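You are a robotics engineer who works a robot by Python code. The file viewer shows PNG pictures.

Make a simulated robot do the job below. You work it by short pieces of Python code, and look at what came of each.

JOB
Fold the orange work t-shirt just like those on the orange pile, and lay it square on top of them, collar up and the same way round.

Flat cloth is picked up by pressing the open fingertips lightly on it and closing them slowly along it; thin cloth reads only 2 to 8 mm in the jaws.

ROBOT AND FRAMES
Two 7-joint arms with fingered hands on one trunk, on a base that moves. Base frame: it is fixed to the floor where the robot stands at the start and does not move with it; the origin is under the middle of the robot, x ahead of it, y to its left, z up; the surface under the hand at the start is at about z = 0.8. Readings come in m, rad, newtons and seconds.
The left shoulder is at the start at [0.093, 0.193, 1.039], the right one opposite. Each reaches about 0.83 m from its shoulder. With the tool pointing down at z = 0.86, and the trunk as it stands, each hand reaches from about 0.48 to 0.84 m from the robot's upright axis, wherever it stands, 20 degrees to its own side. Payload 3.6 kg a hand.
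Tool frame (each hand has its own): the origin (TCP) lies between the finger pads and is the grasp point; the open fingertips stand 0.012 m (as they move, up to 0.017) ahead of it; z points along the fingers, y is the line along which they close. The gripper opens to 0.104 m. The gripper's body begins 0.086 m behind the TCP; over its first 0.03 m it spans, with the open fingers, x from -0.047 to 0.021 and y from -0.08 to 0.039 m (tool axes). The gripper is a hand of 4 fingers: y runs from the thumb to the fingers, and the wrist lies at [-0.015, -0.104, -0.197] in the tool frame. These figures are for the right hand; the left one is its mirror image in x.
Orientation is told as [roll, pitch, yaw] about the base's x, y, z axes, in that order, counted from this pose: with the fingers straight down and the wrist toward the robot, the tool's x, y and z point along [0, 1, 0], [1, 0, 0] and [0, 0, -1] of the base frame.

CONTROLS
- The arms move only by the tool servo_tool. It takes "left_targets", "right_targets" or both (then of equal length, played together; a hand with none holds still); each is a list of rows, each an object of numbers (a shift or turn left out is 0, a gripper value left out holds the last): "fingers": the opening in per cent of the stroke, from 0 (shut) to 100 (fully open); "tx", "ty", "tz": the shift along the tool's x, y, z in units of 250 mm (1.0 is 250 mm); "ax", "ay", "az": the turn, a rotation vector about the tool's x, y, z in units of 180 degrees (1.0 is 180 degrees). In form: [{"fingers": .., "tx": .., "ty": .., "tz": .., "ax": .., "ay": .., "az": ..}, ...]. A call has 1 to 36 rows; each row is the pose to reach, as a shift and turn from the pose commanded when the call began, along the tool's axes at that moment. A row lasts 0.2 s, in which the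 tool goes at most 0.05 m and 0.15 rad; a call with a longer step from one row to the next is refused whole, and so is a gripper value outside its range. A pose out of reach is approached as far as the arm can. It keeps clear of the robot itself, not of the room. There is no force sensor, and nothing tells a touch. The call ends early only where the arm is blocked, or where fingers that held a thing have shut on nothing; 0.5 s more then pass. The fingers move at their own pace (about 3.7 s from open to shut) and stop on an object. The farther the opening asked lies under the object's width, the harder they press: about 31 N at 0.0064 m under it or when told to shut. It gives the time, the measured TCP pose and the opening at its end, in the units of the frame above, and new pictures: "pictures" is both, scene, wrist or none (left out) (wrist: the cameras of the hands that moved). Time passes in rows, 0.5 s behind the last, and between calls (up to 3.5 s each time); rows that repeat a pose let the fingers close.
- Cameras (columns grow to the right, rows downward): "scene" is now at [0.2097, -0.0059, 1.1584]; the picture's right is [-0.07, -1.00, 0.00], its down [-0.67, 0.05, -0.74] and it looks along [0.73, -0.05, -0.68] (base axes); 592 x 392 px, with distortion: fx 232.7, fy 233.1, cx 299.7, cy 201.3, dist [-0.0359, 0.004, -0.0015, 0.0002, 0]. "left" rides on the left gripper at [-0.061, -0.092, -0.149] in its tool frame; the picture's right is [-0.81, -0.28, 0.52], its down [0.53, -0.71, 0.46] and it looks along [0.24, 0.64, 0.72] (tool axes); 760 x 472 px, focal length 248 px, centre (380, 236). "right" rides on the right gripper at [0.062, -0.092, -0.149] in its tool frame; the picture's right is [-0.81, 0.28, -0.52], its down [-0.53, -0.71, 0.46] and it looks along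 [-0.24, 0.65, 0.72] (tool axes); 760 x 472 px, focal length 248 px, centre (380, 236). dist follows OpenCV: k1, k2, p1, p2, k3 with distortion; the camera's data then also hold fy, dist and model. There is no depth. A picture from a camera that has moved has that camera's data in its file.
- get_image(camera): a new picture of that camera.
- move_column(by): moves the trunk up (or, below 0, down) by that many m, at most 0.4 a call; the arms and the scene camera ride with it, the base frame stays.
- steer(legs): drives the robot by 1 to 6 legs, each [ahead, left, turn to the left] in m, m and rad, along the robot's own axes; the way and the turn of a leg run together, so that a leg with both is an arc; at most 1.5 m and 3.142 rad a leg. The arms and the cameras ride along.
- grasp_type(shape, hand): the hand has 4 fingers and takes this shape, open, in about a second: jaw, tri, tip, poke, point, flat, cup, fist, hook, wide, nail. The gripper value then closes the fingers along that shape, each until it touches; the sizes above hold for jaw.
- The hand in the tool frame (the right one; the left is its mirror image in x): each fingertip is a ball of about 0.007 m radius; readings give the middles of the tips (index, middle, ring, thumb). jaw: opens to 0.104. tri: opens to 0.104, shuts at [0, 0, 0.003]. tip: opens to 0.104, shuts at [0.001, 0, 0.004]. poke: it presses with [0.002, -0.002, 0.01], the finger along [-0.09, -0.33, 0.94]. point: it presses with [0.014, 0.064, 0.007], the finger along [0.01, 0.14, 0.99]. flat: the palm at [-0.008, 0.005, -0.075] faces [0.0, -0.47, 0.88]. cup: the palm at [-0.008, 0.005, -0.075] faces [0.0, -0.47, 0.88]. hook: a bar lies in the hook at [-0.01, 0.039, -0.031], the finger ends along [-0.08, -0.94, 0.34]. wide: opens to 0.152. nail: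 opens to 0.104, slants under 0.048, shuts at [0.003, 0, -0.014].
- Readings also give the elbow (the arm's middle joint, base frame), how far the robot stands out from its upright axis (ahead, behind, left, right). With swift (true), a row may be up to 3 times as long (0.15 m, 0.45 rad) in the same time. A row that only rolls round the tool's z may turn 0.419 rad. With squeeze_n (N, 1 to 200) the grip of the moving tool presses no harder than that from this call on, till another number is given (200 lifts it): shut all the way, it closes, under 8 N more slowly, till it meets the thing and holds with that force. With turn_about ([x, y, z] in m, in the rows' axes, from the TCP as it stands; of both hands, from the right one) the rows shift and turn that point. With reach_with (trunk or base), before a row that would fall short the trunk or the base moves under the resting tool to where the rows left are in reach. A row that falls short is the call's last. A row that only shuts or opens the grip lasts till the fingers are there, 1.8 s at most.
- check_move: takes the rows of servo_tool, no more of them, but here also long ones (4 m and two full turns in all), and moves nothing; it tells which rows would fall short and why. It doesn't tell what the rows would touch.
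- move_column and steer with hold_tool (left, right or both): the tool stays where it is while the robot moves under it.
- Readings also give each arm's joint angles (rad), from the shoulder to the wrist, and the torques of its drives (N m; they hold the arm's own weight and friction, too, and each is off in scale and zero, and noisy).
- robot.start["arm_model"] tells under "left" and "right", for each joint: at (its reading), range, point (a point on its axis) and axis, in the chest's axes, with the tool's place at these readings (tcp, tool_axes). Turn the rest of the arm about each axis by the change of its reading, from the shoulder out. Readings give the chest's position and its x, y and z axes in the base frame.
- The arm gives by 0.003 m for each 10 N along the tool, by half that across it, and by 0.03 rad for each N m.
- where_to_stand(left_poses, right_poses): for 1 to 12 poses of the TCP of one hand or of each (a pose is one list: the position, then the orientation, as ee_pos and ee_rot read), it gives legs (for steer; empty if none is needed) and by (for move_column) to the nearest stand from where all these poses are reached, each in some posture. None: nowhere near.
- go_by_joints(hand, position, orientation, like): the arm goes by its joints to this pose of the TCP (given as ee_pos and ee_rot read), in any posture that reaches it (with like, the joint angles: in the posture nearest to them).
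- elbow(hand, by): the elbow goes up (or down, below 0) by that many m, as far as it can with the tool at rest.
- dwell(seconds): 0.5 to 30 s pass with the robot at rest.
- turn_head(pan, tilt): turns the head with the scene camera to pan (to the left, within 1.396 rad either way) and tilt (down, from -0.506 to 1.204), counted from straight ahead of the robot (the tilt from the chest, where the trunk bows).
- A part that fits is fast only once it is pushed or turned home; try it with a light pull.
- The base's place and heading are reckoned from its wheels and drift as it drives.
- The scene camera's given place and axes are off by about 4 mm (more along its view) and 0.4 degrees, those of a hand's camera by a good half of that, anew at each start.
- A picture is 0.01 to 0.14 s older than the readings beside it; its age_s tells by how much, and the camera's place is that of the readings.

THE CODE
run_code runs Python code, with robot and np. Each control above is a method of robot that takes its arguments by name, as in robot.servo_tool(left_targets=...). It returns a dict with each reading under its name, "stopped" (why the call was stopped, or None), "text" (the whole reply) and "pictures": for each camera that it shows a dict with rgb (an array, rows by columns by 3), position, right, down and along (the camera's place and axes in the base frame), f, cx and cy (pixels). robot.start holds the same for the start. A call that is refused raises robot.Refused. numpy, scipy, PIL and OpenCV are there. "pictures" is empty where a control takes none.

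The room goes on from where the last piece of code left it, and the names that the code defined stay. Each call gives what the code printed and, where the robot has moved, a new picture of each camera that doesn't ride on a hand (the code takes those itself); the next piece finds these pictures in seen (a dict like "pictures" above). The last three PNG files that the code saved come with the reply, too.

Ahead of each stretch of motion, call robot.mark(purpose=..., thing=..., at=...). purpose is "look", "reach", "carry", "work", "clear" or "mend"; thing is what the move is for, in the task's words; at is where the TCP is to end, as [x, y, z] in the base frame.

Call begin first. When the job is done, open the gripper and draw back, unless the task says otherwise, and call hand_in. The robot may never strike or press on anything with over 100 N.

Request:
begin()

```text
The code runs in /workdir/runs/start0.
time: 0.0
left_ee_pos: [0.4324, 0.2771, 1.0976]
left_ee_rot: [0.002, 0.002, 0.0]
left_grip_width: 0.1036
left_shape: jaw
left_fingertips: [[-0.0056, 0.0578, 0.0034], [0.0113, 0.0592, 0.0039], [0.0278, 0.0598, 0.0007], [0.0013, -0.06, 0.0016]]
left_joint angles: [2.733, 1.229, -1.229, 2.049, 1.649, -1.801, 0.822]
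left_joint torques: [7.64, -5.53, 5.47, -2.46, -0.43, 0.46, 0.09]
left_elbow: [0.2, 0.477, 1.114]
right_ee_pos: [0.4823, -0.1503, 1.0302]
right_ee_rot: [0.0, 0.0, 0.0]
right_grip_width: 0.1036
right_shape: jaw
right_fingertips: [[0.0056, 0.0579, 0.0038], [-0.0113, 0.0584, 0.004], [-0.0278, 0.0588, 0.0006], [-0.0004, -0.0591, 0.0017]]
right_joint angles: [2.55, 0.902, -1.297, 2.128, -1.703, 1.7, -1.951]
right_joint torques: [12.3, -2.11, 5.16, -1.93, -0.43, -0.2, 0.0]
right_elbow: [0.292, -0.42, 1.121]
trunk travel left (down, up): [-0.267, 0.27]
robot x, y, heading: [-0.0026, 0.0007, -0.002]
stands out: [0.56, 0.29, 0.55, 0.49]
chest position: [0.0764, -0.0, 1.0505]
chest axes: [[0.8099, 0.0, -0.5865], [0.0, 1.0, 0.0], [0.5865, 0.0, 0.8099]]
head pan, tilt: [-0.07, 0.744]
at 0 s; pictures: scene
```

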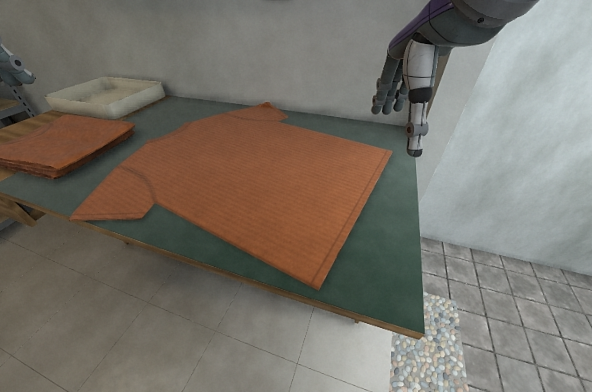

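```python
from PIL import Image
import json
print(robot.start.keys())
print({k:v for k,v in robot.start.items() if k not in('pictures','text')})
def save(p,name,scale=1):
    im=Image.fromarray(np.asarray(p['rgb']).astype(np.uint8))
    if scale!=1: im=im.resize((int(im.width*scale),int(im.height*scale)),Image.LANCZOS)
    im.save(name)
P={}
for c in ['scene','left','right']:
    r=robot.get_image(camera=c)
    p=r['pictures'][c]; P[c]=p
    print(c,{k:v for k,v in p.items() if k!='rgb'})
    save(p,c+'.png',2.5 if c=='scene' else 2)
```

```text
dict_keys(['stopped', 'text', 'time', 'left_ee_pos', 'left_ee_rot', 'left_grip_width', 'left_shape', 'left_fingertips', 'left_joint angles', 'left_joint torques', 'left_elbow', 'right_ee_pos', 'right_ee_rot', 'right_grip_width', 'right_shape', 'right_fingertips', 'right_joint angles', 'right_joint torques', 'right_elbow', 'trunk travel left (down, up)', 'robot x, y, heading', 'stands out', 'chest position', 'chest axes', 'head pan, tilt', 'pictures', 'arm_model'])
{'stopped': None, 'time': 0.0, 'left_ee_pos': [0.4324, 0.2771, 1.0976], 'left_ee_rot': [0.002, 0.002, 0.0], 'left_grip_width': 0.1036, 'left_shape': 'jaw', 'left_fingertips': [[-0.0056, 0.0578, 0.0034], [0.0113, 0.0592, 0.0039], [0.0278, 0.0598, 0.0007], [0.0013, -0.06, 0.0016]], 'left_joint angles': [2.733, 1.229, -1.229, 2.049, 1.649, -1.801, 0.822], 'left_joint torques': [7.64, -5.53, 5.47, -2.46, -0.43, 0.46, 0.09], 'left_elbow': [0.2, 0.477, 1.114], 'right_ee_pos': [0.4823, -0.1503, 1.0302], 'right_ee_rot': [0.0, 0.0, 0.0], 'right_grip_width': 0.1036, 'right_shape': 'jaw', 'right_fingertips': [[0.0056, 0.0579, 0.0038], [-0.0113, 0.0584, 0.004], [-0.0278, 0.0588, 0.0006], [-0.0004, -0.0591, 0.0017]], 'right_joint angles': [2.55, 0.902, -1.297, 2.128, -1.703, 1.7, -1.951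], 'right_joint torques': [12.3, -2.11, 5.16, -1.93, -0.43, -0.2, 0.0], 'right_elbow': [0.292, -0.42, 1.121], 'trunk travel left (down, up)': [-0.267, 0.27], 'robot x, y, heading': [-0.0026, 0.0007, -0.002], 'stands out': [0.56, 0.29, 0.55, 0.49], 'chest position': [0.0764, -0.0, 1.0505], 'chest axes': [[0.8099, 0.0, -0.5865], [0.0, 1.0, 0.0], [0.5865, 0.0, 0.8099]], 'head pan, tilt': [-0.07, 0.744], 'arm_model': {'left': {'at': [2.73284, 1.22924, -1.22784, 2.04937, 1.64951, -1.80118, 0.8217], 'range': [[-1.15192, 2.96706], [-0.40143, 2.56563], [-2.56563, 2.56563], [0.03491, 2.51327], [-2.86234, 2.86234], [-2.00713, 2.00713], [-3.00197, 3.00197]], 'point': [[0.02, 0.1246, 0.0], [0.02, 0.1926, 0.0], [0.0325, 0.2808, 0.0288], [0.0628, 0.4774, 0.1235], [0.0648, 0.4317, 0.2087], [0.0605, 0.2919, 0.3458], [0.1131, 0.292, 0.3295]], 'axis': [[0.0, -1.0, 0.0], [-0.9176, 0.0, 0.3975], [-0.1331, -0.9422, -0.3073], [0.9901, -0.1126, -0.0837], [0.022, 0.714, -0.6998], [-0.216, -0.6801, -0.7006], [-0.9554, -0.0008, 0.2954]], 'slides': [False, False, False, False, False, False, False], 'tcp': [0.2606, 0.2771, 0.2469], 'tool_axes': [[-0.0004, 1.0, 0.0013], [0.8109, -0.0004, 0.5852], [0.5852, 0.0013, -0.8109]]}, 'right': {'at': [2.55062, 0.90321, -1.29626, 2.12773, -1.70257, 1.7003, -1.95093], 'range': [[-1.15192, 2.96706], [-0.40143, 2.56563], [-2.56563, 2.56563], [0.03491, 2.51327], [-2.86234, 2.86234], [-2.00713, 2.00713], [-3.00197, 3.00197]], 'point': [[0.02, -0.1246, 0.0], [0.02, -0.1926, 0.0], [0.0523, -0.2661, 0.0481], [0.1333, -0.4202, 0.1831], [0.1434, -0.3456, 0.2437], [0.1403, -0.1652, 0.32], [0.1929, -0.1652, 0.3038]], 'axis': [[0.0, -1.0, 0.0], [0.8304, 0.0, -0.5572], [0.345, -0.7853, 0.5142], [-0.9179, -0.1678, 0.3596], [-0.0159, 0.921, 0.3892], [-0.2723, 0.3706, -0.888],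 [0.9561, 0.0002, -0.2932]], 'slides': [False, False, False, False, False, False, False], 'tcp': [0.3407, -0.1502, 0.2216], 'tool_axes': [[-0.0003, 1.0, -0.0005], [0.8095, 0.0005, 0.5871], [0.5871, -0.0002, -0.8095]]}}}
scene {'position': array([ 0.2097, -0.0059,  1.1584]), 'right': array([-0.0691, -0.9976,  0.    ]), 'down': array([-0.6746,  0.0467, -0.7367]), 'along': array([ 0.7349, -0.0509, -0.6762]), 'f': 232.7, 'cx': 299.7, 'cy': 201.3, 'fy': 233.1, 'dist': array([-0.0359,  0.004 , -0.0015,  0.0002,  0.    ]), 'model': 'radial', 'age_s': 0.088}
left {'position': array([0.3408, 0.2165, 1.2461]), 'right': array([-0.2767, -0.8101, -0.5171]), 'down': array([-0.7146,  0.5331, -0.453 ]), 'along': array([ 0.6426,  0.2441, -0.7263]), 'f': 248.4, 'cx': 380.0, 'cy': 236.0, 'age_s': 0.091}
right {'position': array([ 0.3911, -0.0887,  1.1797]), 'right': array([ 0.276 , -0.8097,  0.5179]), 'down': array([-0.7131, -0.5338, -0.4546]), 'along': array([ 0.6445, -0.2437, -0.7247]), 'f': 248.4, 'cx': 380.0, 'cy': 236.0, 'age_s': 0.064}
at 0 s; pictures: scene.png, left.png, right.png
```

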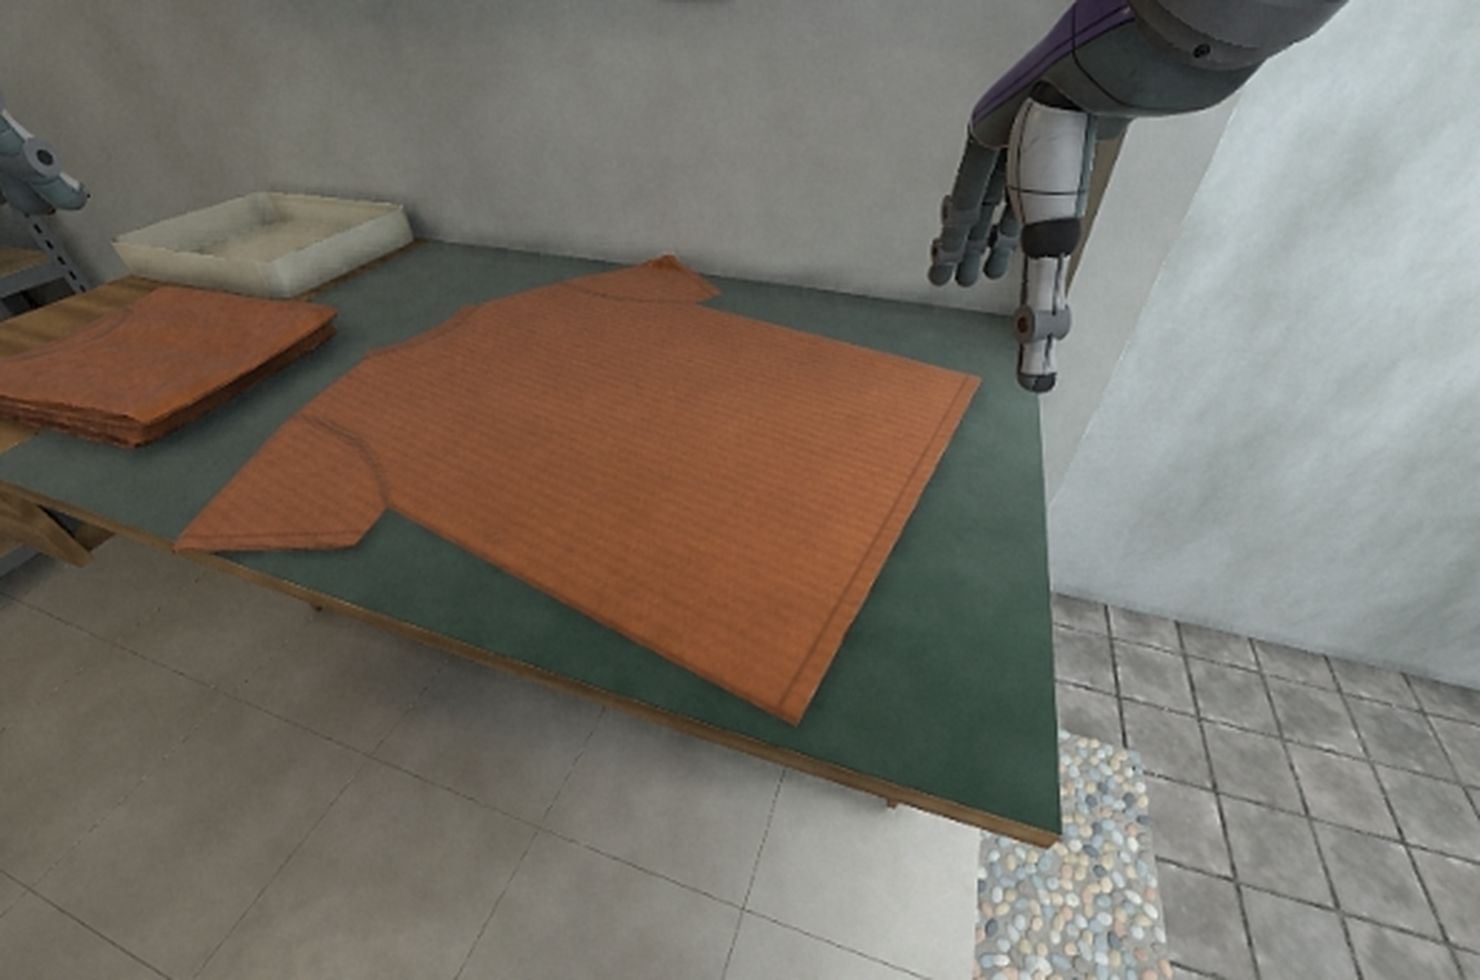

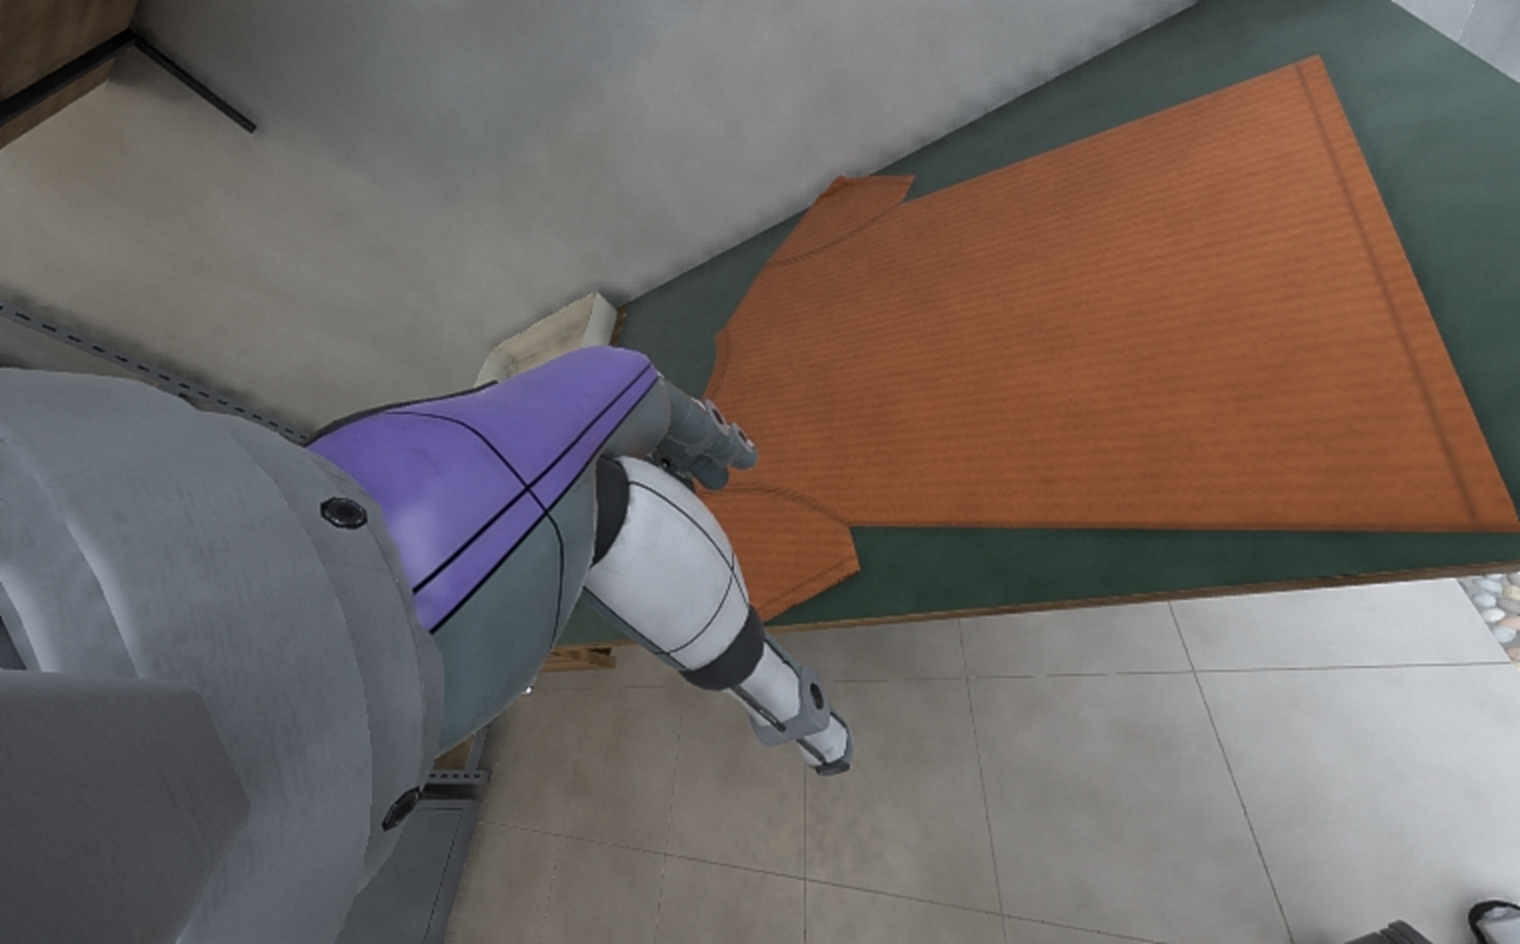

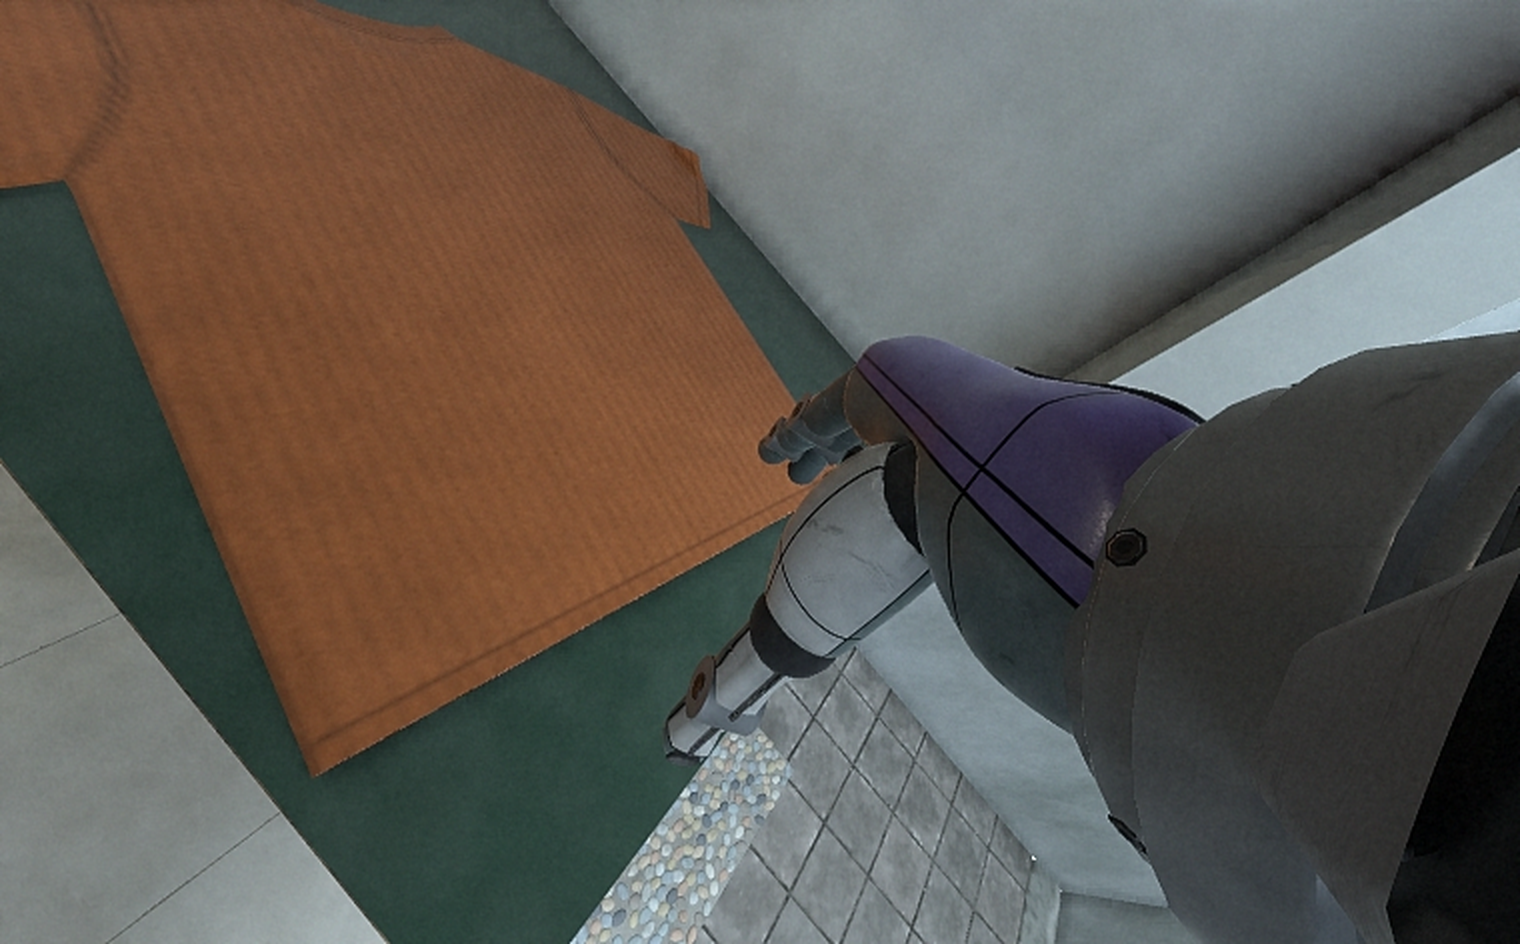

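```python
import cv2
def Kd(p):
    K=np.array([[p['f'],0,p['cx']],[0,p.get('fy',p['f']),p['cy']],[0,0,1.]])
    d=np.array(p.get('dist',np.zeros(5)),float)
    return K,d
def Rc(p): return np.array([p['right'],p['down'],p['along']],float)
def ray(p,u,v):
    K,d=Kd(p)
    xy=cv2.undistortPointsIter(np.array([[[u,v]]],float),K,d,None,None,(3,50,1e-9))[0,0]
    r=Rc(p).T@np.array([xy[0],xy[1],1.]); return r/np.linalg.norm(r)
def bp(p,u,v,z=0.8):
    r=ray(p,u,v); o=np.array(p['position']); return o+r*(z-o[2])/r[2]
def proj(p,X):
    X=np.atleast_2d(np.array(X,float)); K,d=Kd(p)
    c=(X-np.array(p['position']))@Rc(p).T
    zz=np.maximum(c[:,2],1e-6)
    x=c[:,0]/zz;y=c[:,1]/zz;r2=x*x+y*y
    rad=1+d[0]*r2+d[1]*r2*r2
    xd=x*rad+2*d[2]*x*y+d[3]*(r2+2*x*x); yd=y*rad+d[2]*(r2+2*y*y)+2*d[3]*x*y
    uv=np.stack([K[0,0]*xd+K[0,2],K[1,1]*yd+K[1,2]],1)
    uv[(c[:,2]<1e-3)|(r2>6)]=-1e4
    return uv
def tri(obs):
    A=np.zeros((3,3));b=np.zeros(3)
    for p,u,v in obs:
        r=ray(p,u,v);M=np.eye(3)-np.outer(r,r);A+=M;b+=M@np.array(p['position'])
    X=np.linalg.solve(A,b)
    res=[np.linalg.norm(np.cross(X-np.array(p['position']),ray(p,u,v))) for p,u,v in obs]
    return X,np.round(res,4)
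def ortho(p,z=0.8,xr=(0.2,1.3),yr=(-0.5,1.1),res=0.001,grid=True):
    xs=np.arange(xr[1],xr[0],-res);ys=np.arange(yr[1],yr[0],-res)
    X,Y=np.meshgrid(xs,ys,indexing='ij')
    uv=proj(p,np.stack([X.ravel(),Y.ravel(),np.full(X.size,z)],1)).astype(np.float32)
    im=cv2.remap(np.asarray(p['rgb']).astype(np.uint8),uv[:,0].reshape(X.shape),uv[:,1].reshape(X.shape),cv2.INTER_CUBIC)
    im=np.ascontiguousarray(im)
    if grid:
        ov=im.copy()
        for x in np.arange(np.ceil(xr[0]*10)/10,xr[1],0.1):
            r=int(round((xr[1]-x)/res));cv2.line(ov,(0,r),(im.shape[1],r),(255,255,255),1);cv2.putText(im,'%.1f'%x,(2,r-2),0,0.5,(255,255,0),1);cv2.putText(ov,'%.1f'%x,(2,r-2),0,0.5,(255,255,0),1)
        for y in np.arange(np.ceil(yr[0]*10)/10,yr[1],0.1):
            c=int(round((yr[1]-y)/res));cv2.line(ov,(c,0),(c,im.shape[0]),(255,255,255),1);cv2.putText(im,'%.1f'%y,(c+2,14),0,0.5,(255,255,0),1);cv2.putText(ov,'%.1f'%y,(c+2,14),0,0.5,(255,255,0),1)
        im=cv2.addWeighted(im,0.75,ov,0.25,0)
    return im
S,L,Rr=P['scene'],P['left'],P['right']
def h(u,v,s): return ((u+0.5)/s-0.5,(v+0.5)/s-0.5)
print('near hem',tri([(S,*h(797,725,2.5)),(Rr,*h(313,777,2))]))
print('far hem',tri([(S,*h(980,378,2.5)),(L,*h(1319,55,2))]))
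print('near armpit',tri([(S,*h(387,507,2.5)),(L,*h(850,527,2)),(Rr,*h(66,180,2))]))
print('near sleeve low',tri([(S,*h(359,545,2.5)),(L,*h(860,570,2))]))
print('far sleeve low',tri([(S,*h(720,294,2.5)),(L,*h(914,176,2)),(Rr,*h(710,228,2))]))
print('far sleeve tip',tri([(S,*h(670,255,2.5)),(L,*h(838,177,2)),(Rr,*h(697,153,2))]))
Image.fromarray(ortho(S)).save('o_s.png')
Image.fromarray(ortho(L)).save('o_l.png')
```

```text
near hem (array([ 0.38103416, -0.04813072,  0.80985026]), array([0.0008, 0.0008]))
far hem (array([ 0.78231058, -0.31201686,  0.80980348]), array([0.0026, 0.0026]))
near armpit (array([0.60595973, 0.29420756, 0.80544311]), array([0.0038, 0.0043, 0.0014]))
near sleeve low (array([0.55980669, 0.30326719, 0.80507834]), array([0.005, 0.005]))
far sleeve low (array([ 1.05069827, -0.01893917,  0.80388424]), array([0.0034, 0.0024, 0.0016]))
far sleeve tip (array([1.15060996, 0.05672536, 0.82589918]), array([0.0051, 0.0049, 0.0012]))
at 0 s; pictures: o_s.png, o_l.png
```

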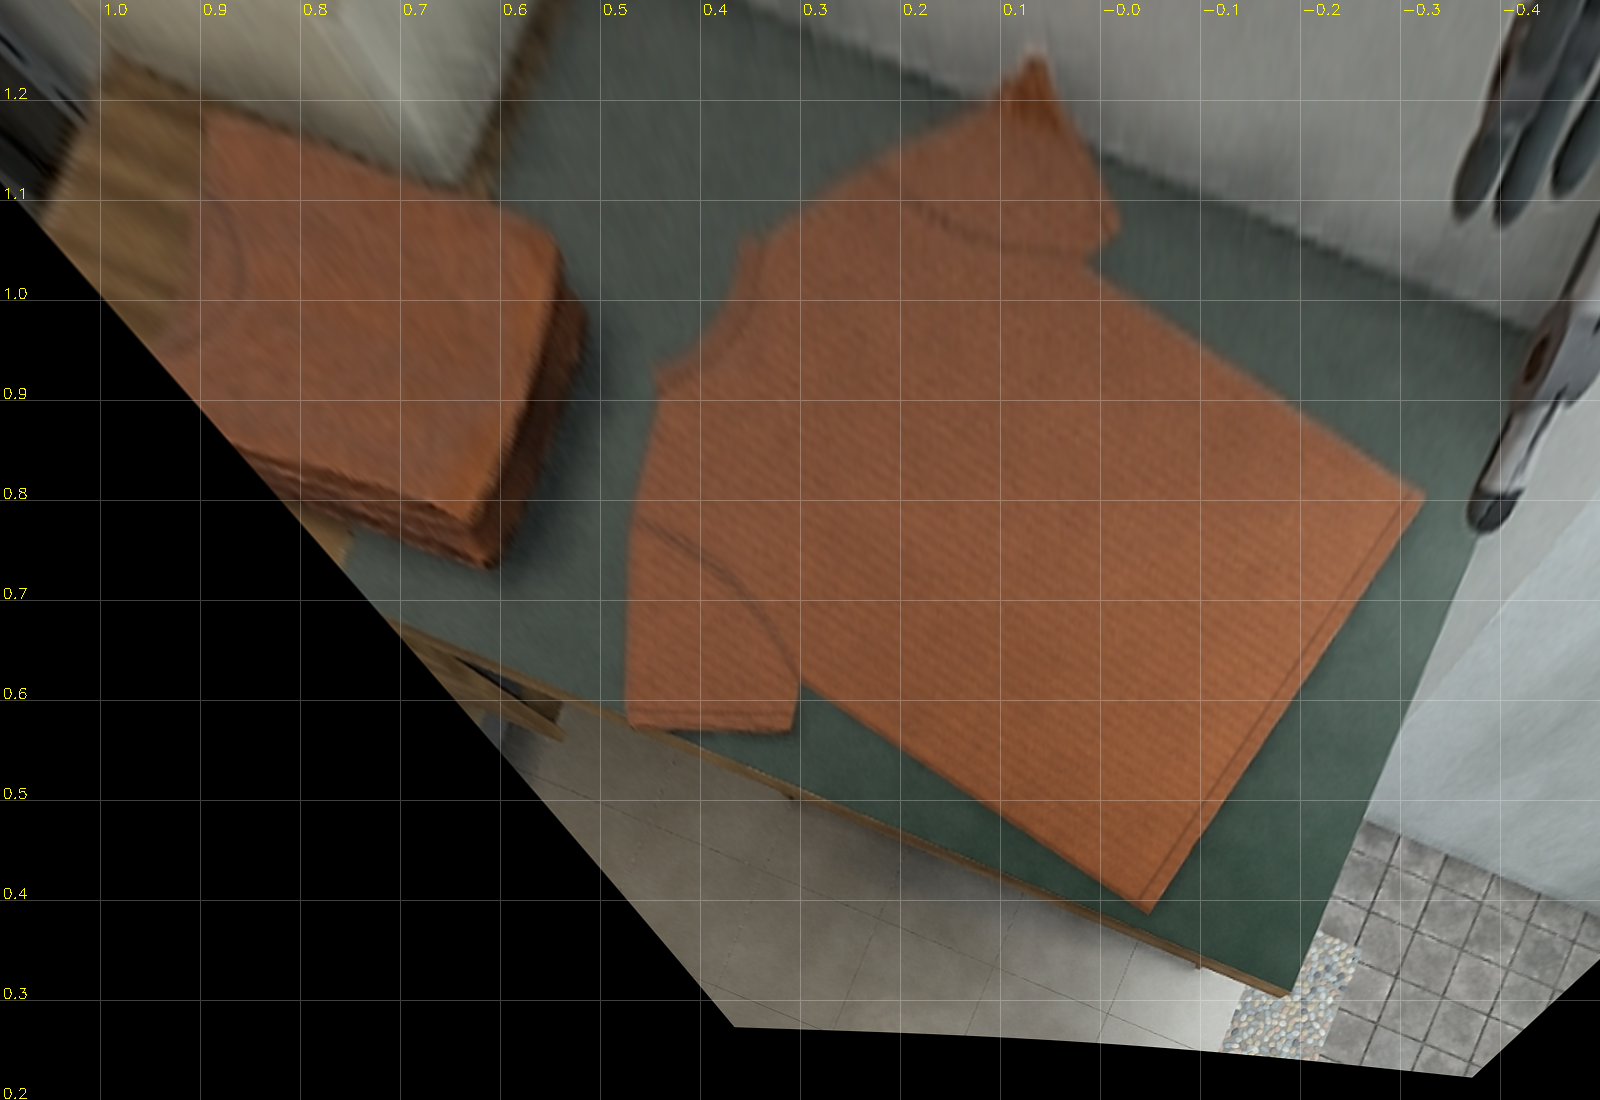

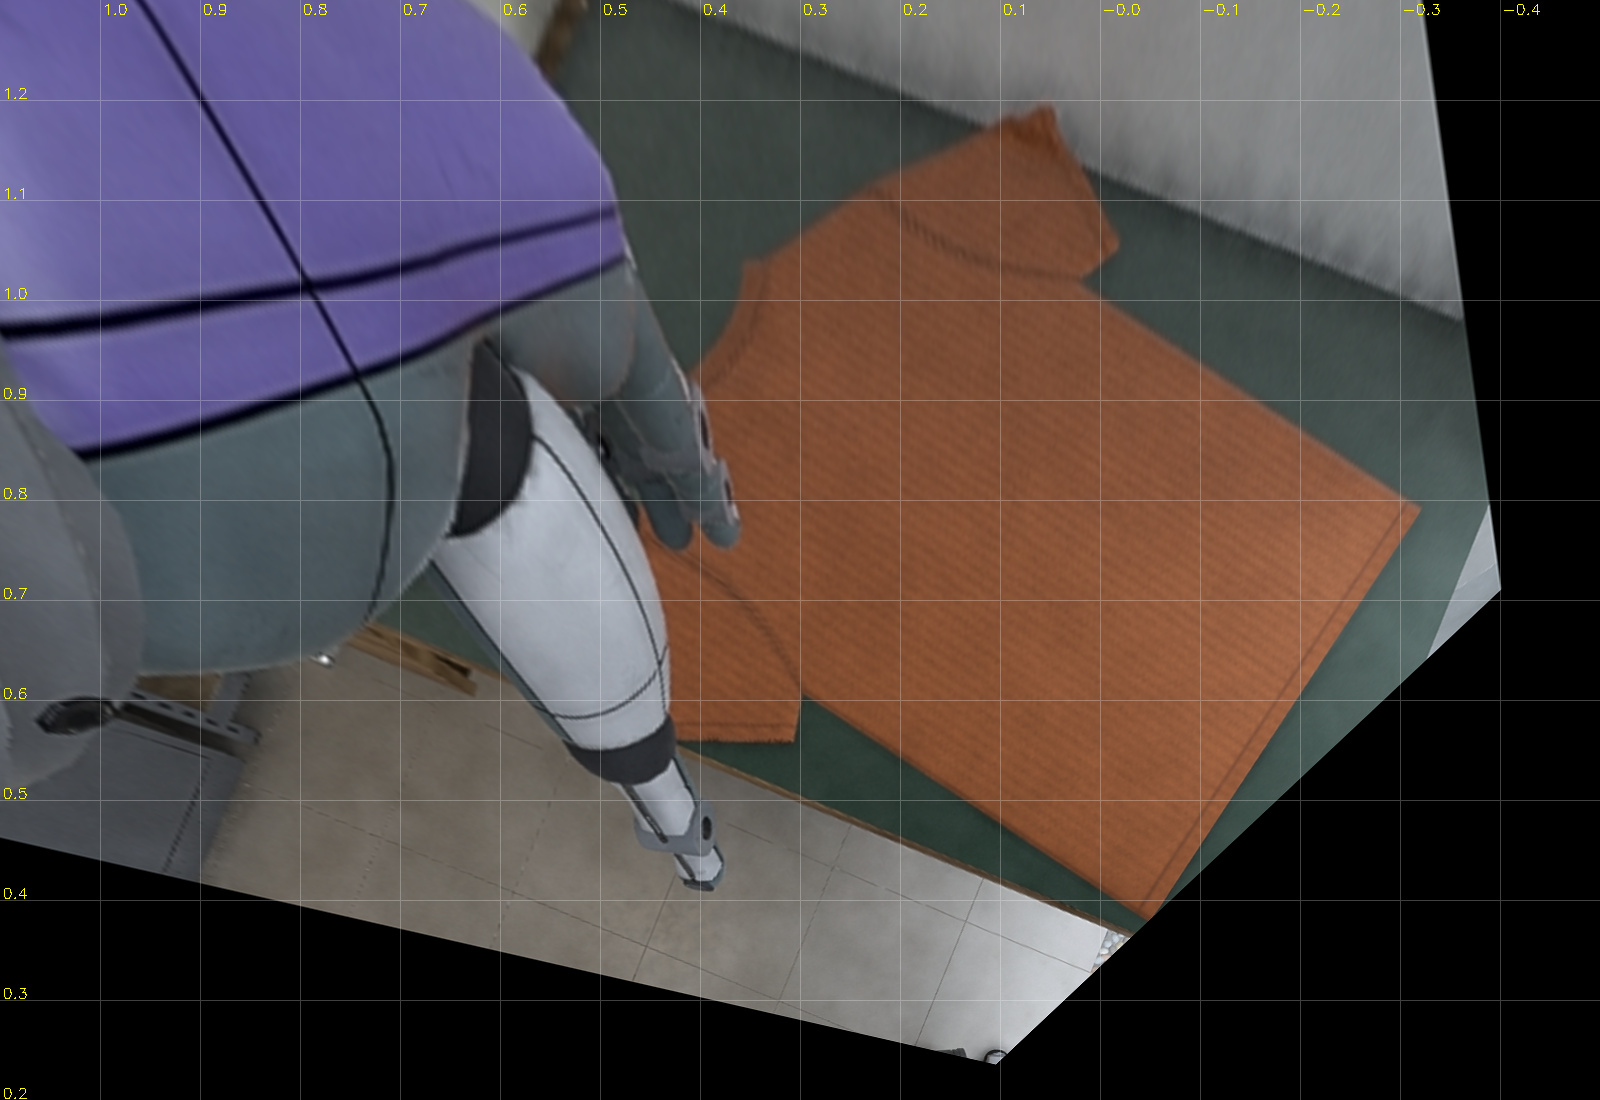

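```python
robot.mark(purpose='look',thing='orange pile',at=[0.4324,0.2771,1.0976])
r=robot.turn_head(pan=0.6,tilt=0.55)
S2=r['pictures']['scene']
print(r['text'])
save(S2,'scene.png',2.5)
```

```text
time: 1.4
left_ee_pos: [0.4324, 0.2771, 1.0976]
left_ee_rot: [0.002, 0.002, 0.0]
left_grip_width: 0.1036
left_shape: jaw
left_fingertips: [[-0.0056, 0.0578, 0.0034], [0.0113, 0.0592, 0.0039], [0.0278, 0.0598, 0.0007], [0.0013, -0.06, 0.0016]]
left_joint angles: [2.733, 1.229, -1.229, 2.049, 1.649, -1.801, 0.822]
left_joint torques: [7.84, -5.44, 5.44, -2.49, -0.38, 0.46, 0.09]
left_elbow: [0.2, 0.477, 1.114]
right_ee_pos: [0.4823, -0.1503, 1.0302]
right_ee_rot: [0.0, 0.0, 0.0]
right_grip_width: 0.1036
right_shape: jaw
right_fingertips: [[0.0056, 0.0579, 0.0038], [-0.0113, 0.0584, 0.004], [-0.0278, 0.0588, 0.0006], [-0.0004, -0.0591, 0.0017]]
right_joint angles: [2.55, 0.902, -1.297, 2.128, -1.703, 1.7, -1.951]
right_joint torques: [12.48, -2.02, 5.28, -2.01, -0.42, -0.23, -0.01]
right_elbow: [0.292, -0.42, 1.121]
trunk travel left (down, up): [-0.267, 0.27]
robot x, y, heading: [-0.0026, 0.0007, -0.002]
stands out: [0.56, 0.29, 0.55, 0.49]
chest position: [0.0764, -0.0, 1.0505]
chest axes: [[0.8099, 0.0, -0.5865], [0.0, 1.0, 0.0], [0.5865, 0.0, 0.8099]]
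head pan, tilt: [0.602, 0.552]
at 1 s; pictures: scene, scene.png
```

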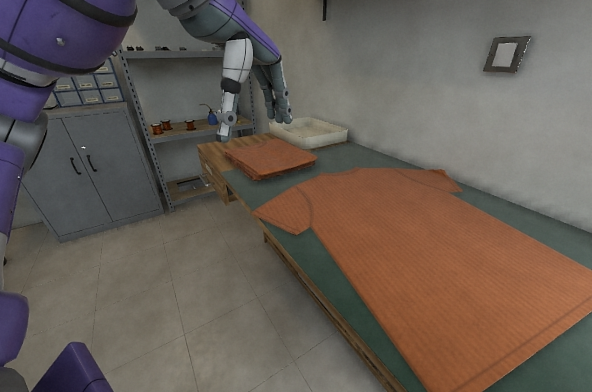

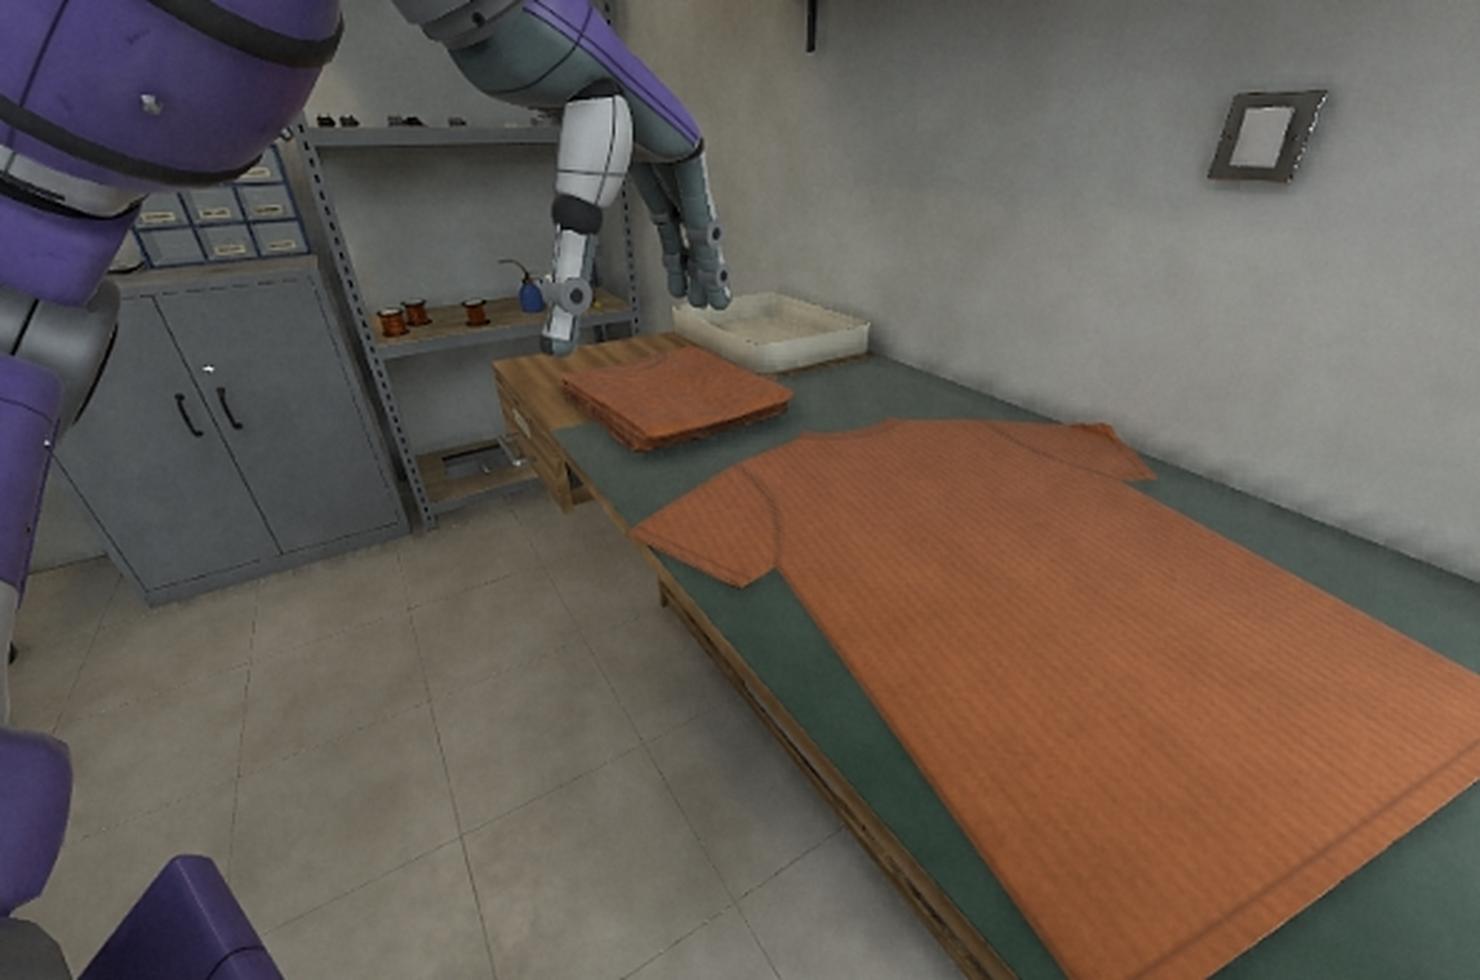

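```python
def crop(p,box,name,scale=8,gain=1.0):
    im=Image.fromarray(np.clip(np.asarray(p['rgb']).astype(float)*gain,0,255).astype(np.uint8)).crop(box)
    im=im.resize((int(im.width*scale),int(im.height*scale)),Image.BICUBIC); im.save(name)
crop(S2,(200,115,360,200),'c1.png',9,1.5)
crop(S,(0,95,160,190),'c2.png',9,1.5)
print({k:v for k,v in S2.items() if k!='rgb'})
Image.fromarray(ortho(S2,z=0.84,xr=(0.5,1.3),yr=(0.2,1.1),res=0.0008)).save('o_s.png')
```

```text
{'position': array([0.2007, 0.0514, 1.1752]), 'right': array([ 0.566 , -0.8244,  0.    ]), 'down': array([-0.4317, -0.2964, -0.852 ]), 'along': array([ 0.7024,  0.4822, -0.5236]), 'f': 232.7, 'cx': 299.7, 'cy': 201.3, 'fy': 233.1, 'dist': array([-0.0359,  0.004 , -0.0015,  0.0002,  0.    ]), 'model': 'radial', 'age_s': 0.079}
at 1 s; pictures: c1.png, c2.png, o_s.png
```

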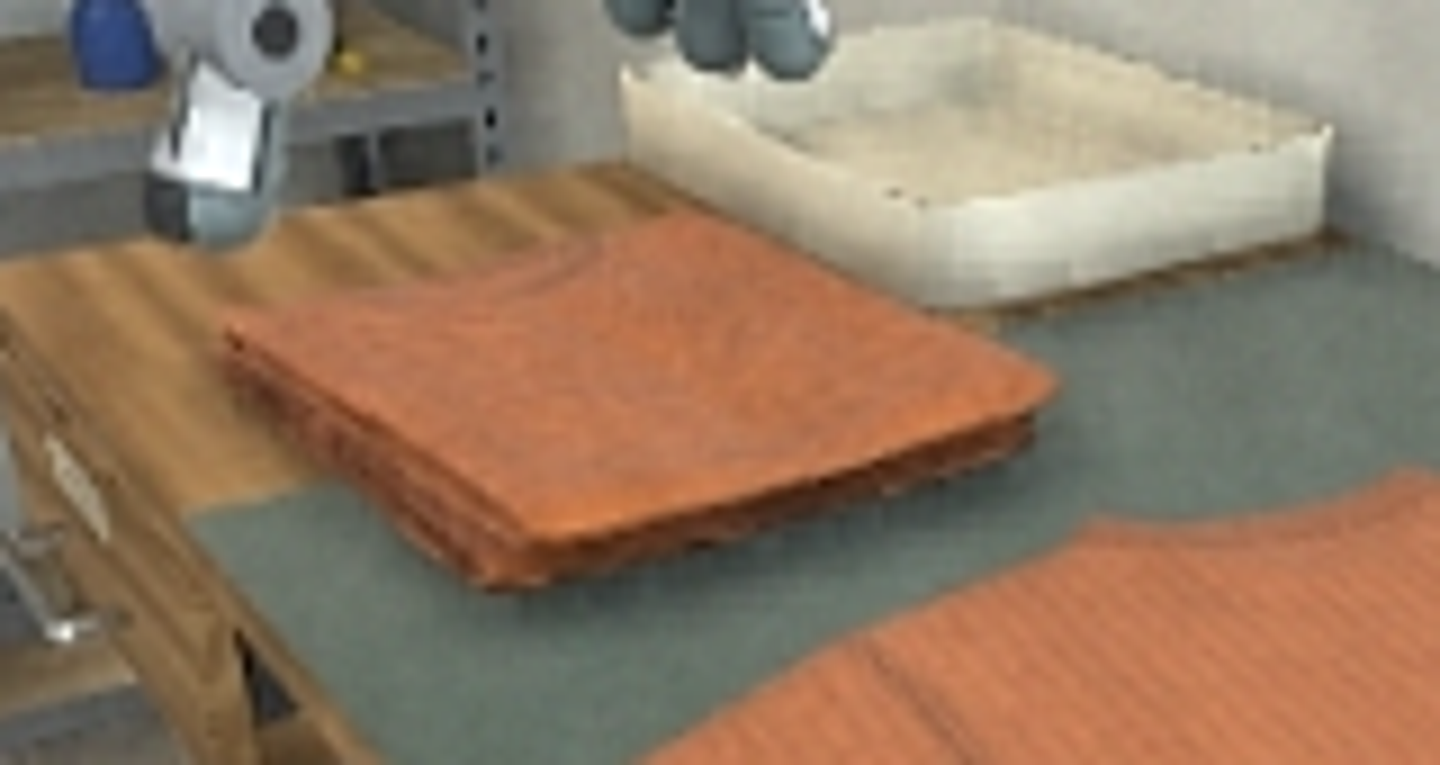

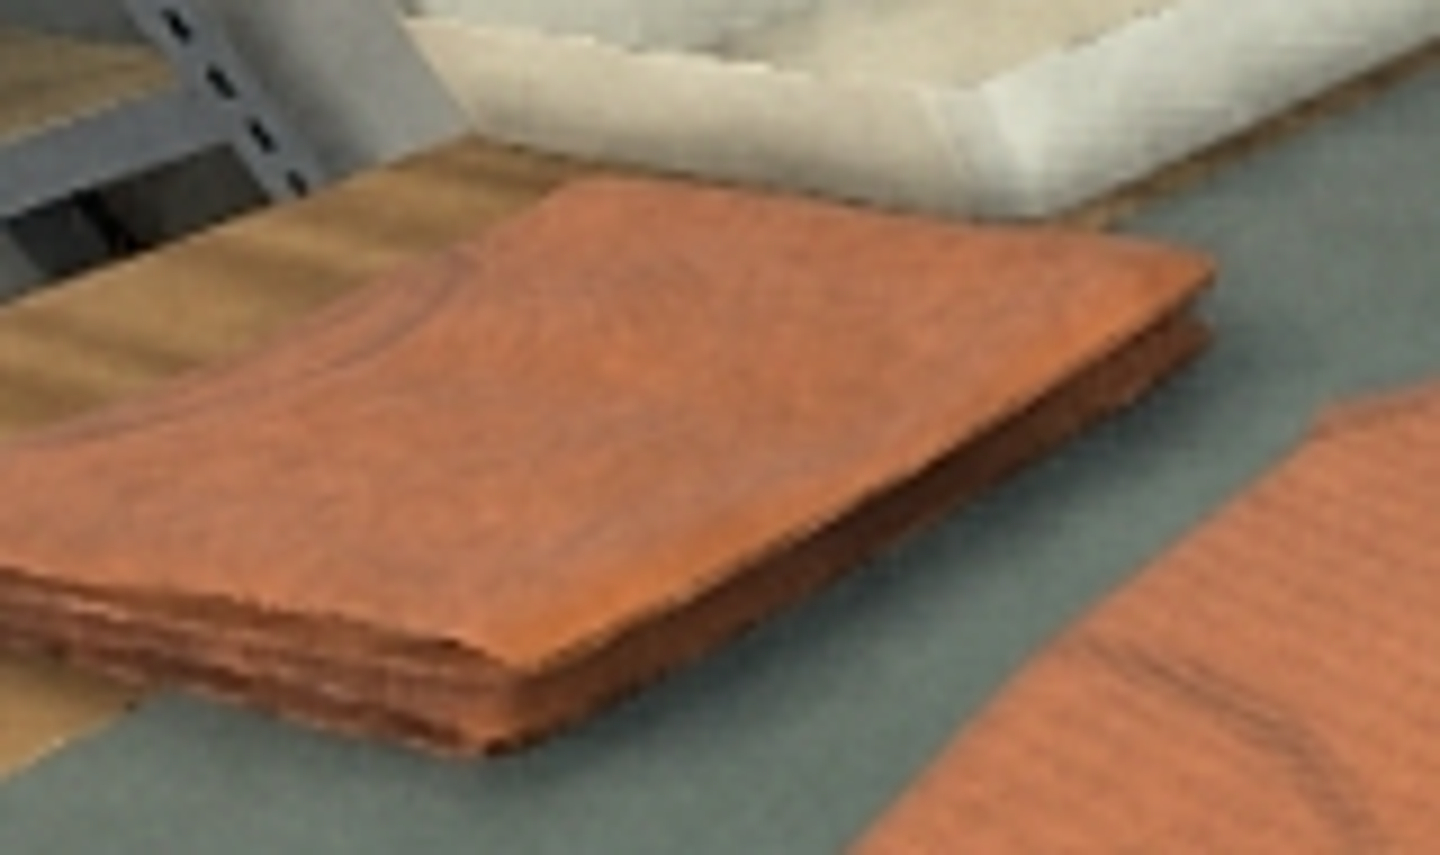

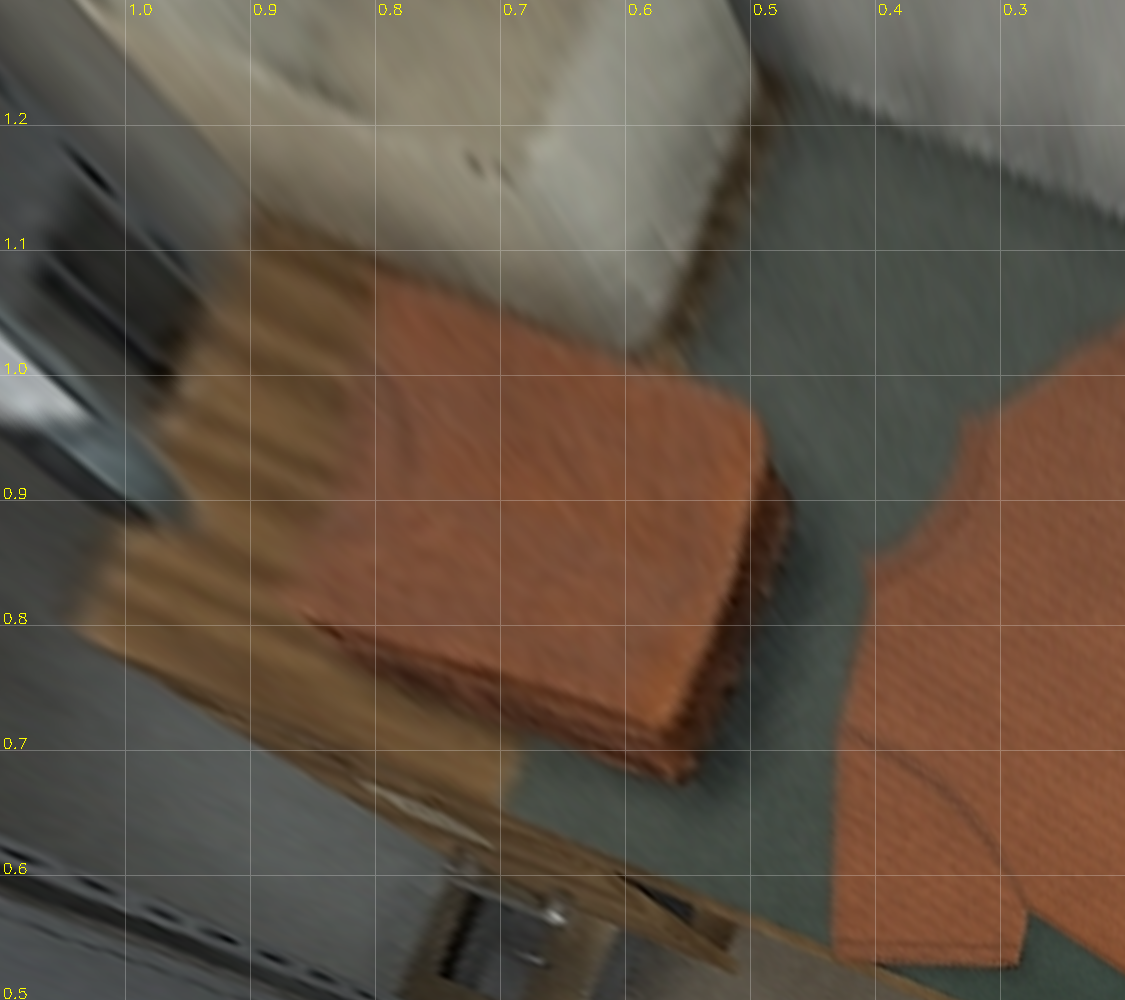

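```python
np.set_printoptions(precision=4,suppress=True,linewidth=160)
print('leg bit', tri([(S,*h(318,611,2.5)),(S2,*h(663,605,2.5))]))
for z in (0,0.2,0.4,0.6): print(z,bp(S,*h(318,611,2.5),z),bp(S2,*h(663,605,2.5),z),bp(S,*h(893,808,2.5),z))
for z in (0.1,0.2,0.3,0.5): print('base',z,bp(L,*h(1400,922,2),z),bp(L,*h(1475,910,2),z),bp(S2,*h(190,857,2.5),z))
crop(S2,(180,150,440,392),'c1.png',5,1.8)
crop(S,(0,170,440,392),'c2.png',3.5,1.8)
for x in (0.8,0.9,0.95,1.0,1.05,1.1):
    for pitch in (0,-0.5):
        try:
            r=robot.where_to_stand(left_poses=[[x,0.22,0.81,0,pitch,0]],right_poses=[[x-0.1,-0.22,0.81,0,pitch,0]])
            print(x,pitch,r['text'] if 'text' in r else r)
        except Exception as e: print(x,e)
```

```text
leg bit (array([ 1.3105,  1.1858, -0.1998]), array([0.0006, 0.0006]))
0 [1.1479 1.0102 0.    ] [1.1499 1.0212 0.    ] [ 0.6016 -0.3043 -0.    ]
0.2 [0.9859 0.8348 0.2   ] [0.9883 0.8561 0.2   ] [ 0.534  -0.2528  0.2   ]
0.4 [0.8239 0.6593 0.4   ] [0.8268 0.6911 0.4   ] [ 0.4663 -0.2013  0.4   ]
0.6 [0.6619 0.4839 0.6   ] [0.6653 0.5261 0.6   ] [ 0.3986 -0.1498  0.6   ]
base 0.1 [0.1117 0.0153 0.1   ] [ 0.1049 -0.0604  0.1   ] [0.0561 1.186  0.1   ]
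base 0.2 [0.1317 0.0328 0.2   ] [ 0.1255 -0.0362  0.2   ] [0.0696 1.0804 0.2   ]
base 0.3 [0.1517 0.0504 0.3   ] [ 0.1461 -0.0121  0.3   ] [0.083  0.9749 0.3   ]
base 0.5 [0.1917 0.0855 0.5   ] [0.1872 0.0362 0.5   ] [0.1099 0.7639 0.5   ]
0.8 0 legs: [[0.15, 0.0, 0.0]]
by: 0.0
0.8 -0.5 legs: [[0.075, 0.0, 0.0]]
by: 0.0
0.9 0 legs: [[0.225, 0.0, 0.0]]
by: 0.0
0.9 -0.5 legs: [[0.15, 0.0, 0.0]]
by: 0.0
0.95 0 legs: [[0.3, 0.0, 0.0]]
by: 0.0
0.95 -0.5 legs: [[0.225, 0.0, 0.0]]
by: 0.0
1.0 0 legs: [[0.3, 0.0, 0.0], [0.0, 0.0, -0.262]]
by: 0.0
1.0 -0.5 legs: [[0.225, 0.0, 0.0]]
by: -0.1
1.05 0 legs: [[0.375, 0.15, 0.0], [0.0, 0.0, -0.262]]
by: 0.0
1.05 -0.5 legs: [[0.3, 0.0, 0.0]]
by: 0.0
1.1 0 legs: [[0.375, 0.15, 0.0], [0.0, 0.0, -0.262]]
by: 0.0
1.1 -0.5 legs: [[0.3, 0.15, 0.0], [0.0, 0.0, -0.262]]
by: -0.1
at 1 s; pictures: scene, c1.png, c2.png
```

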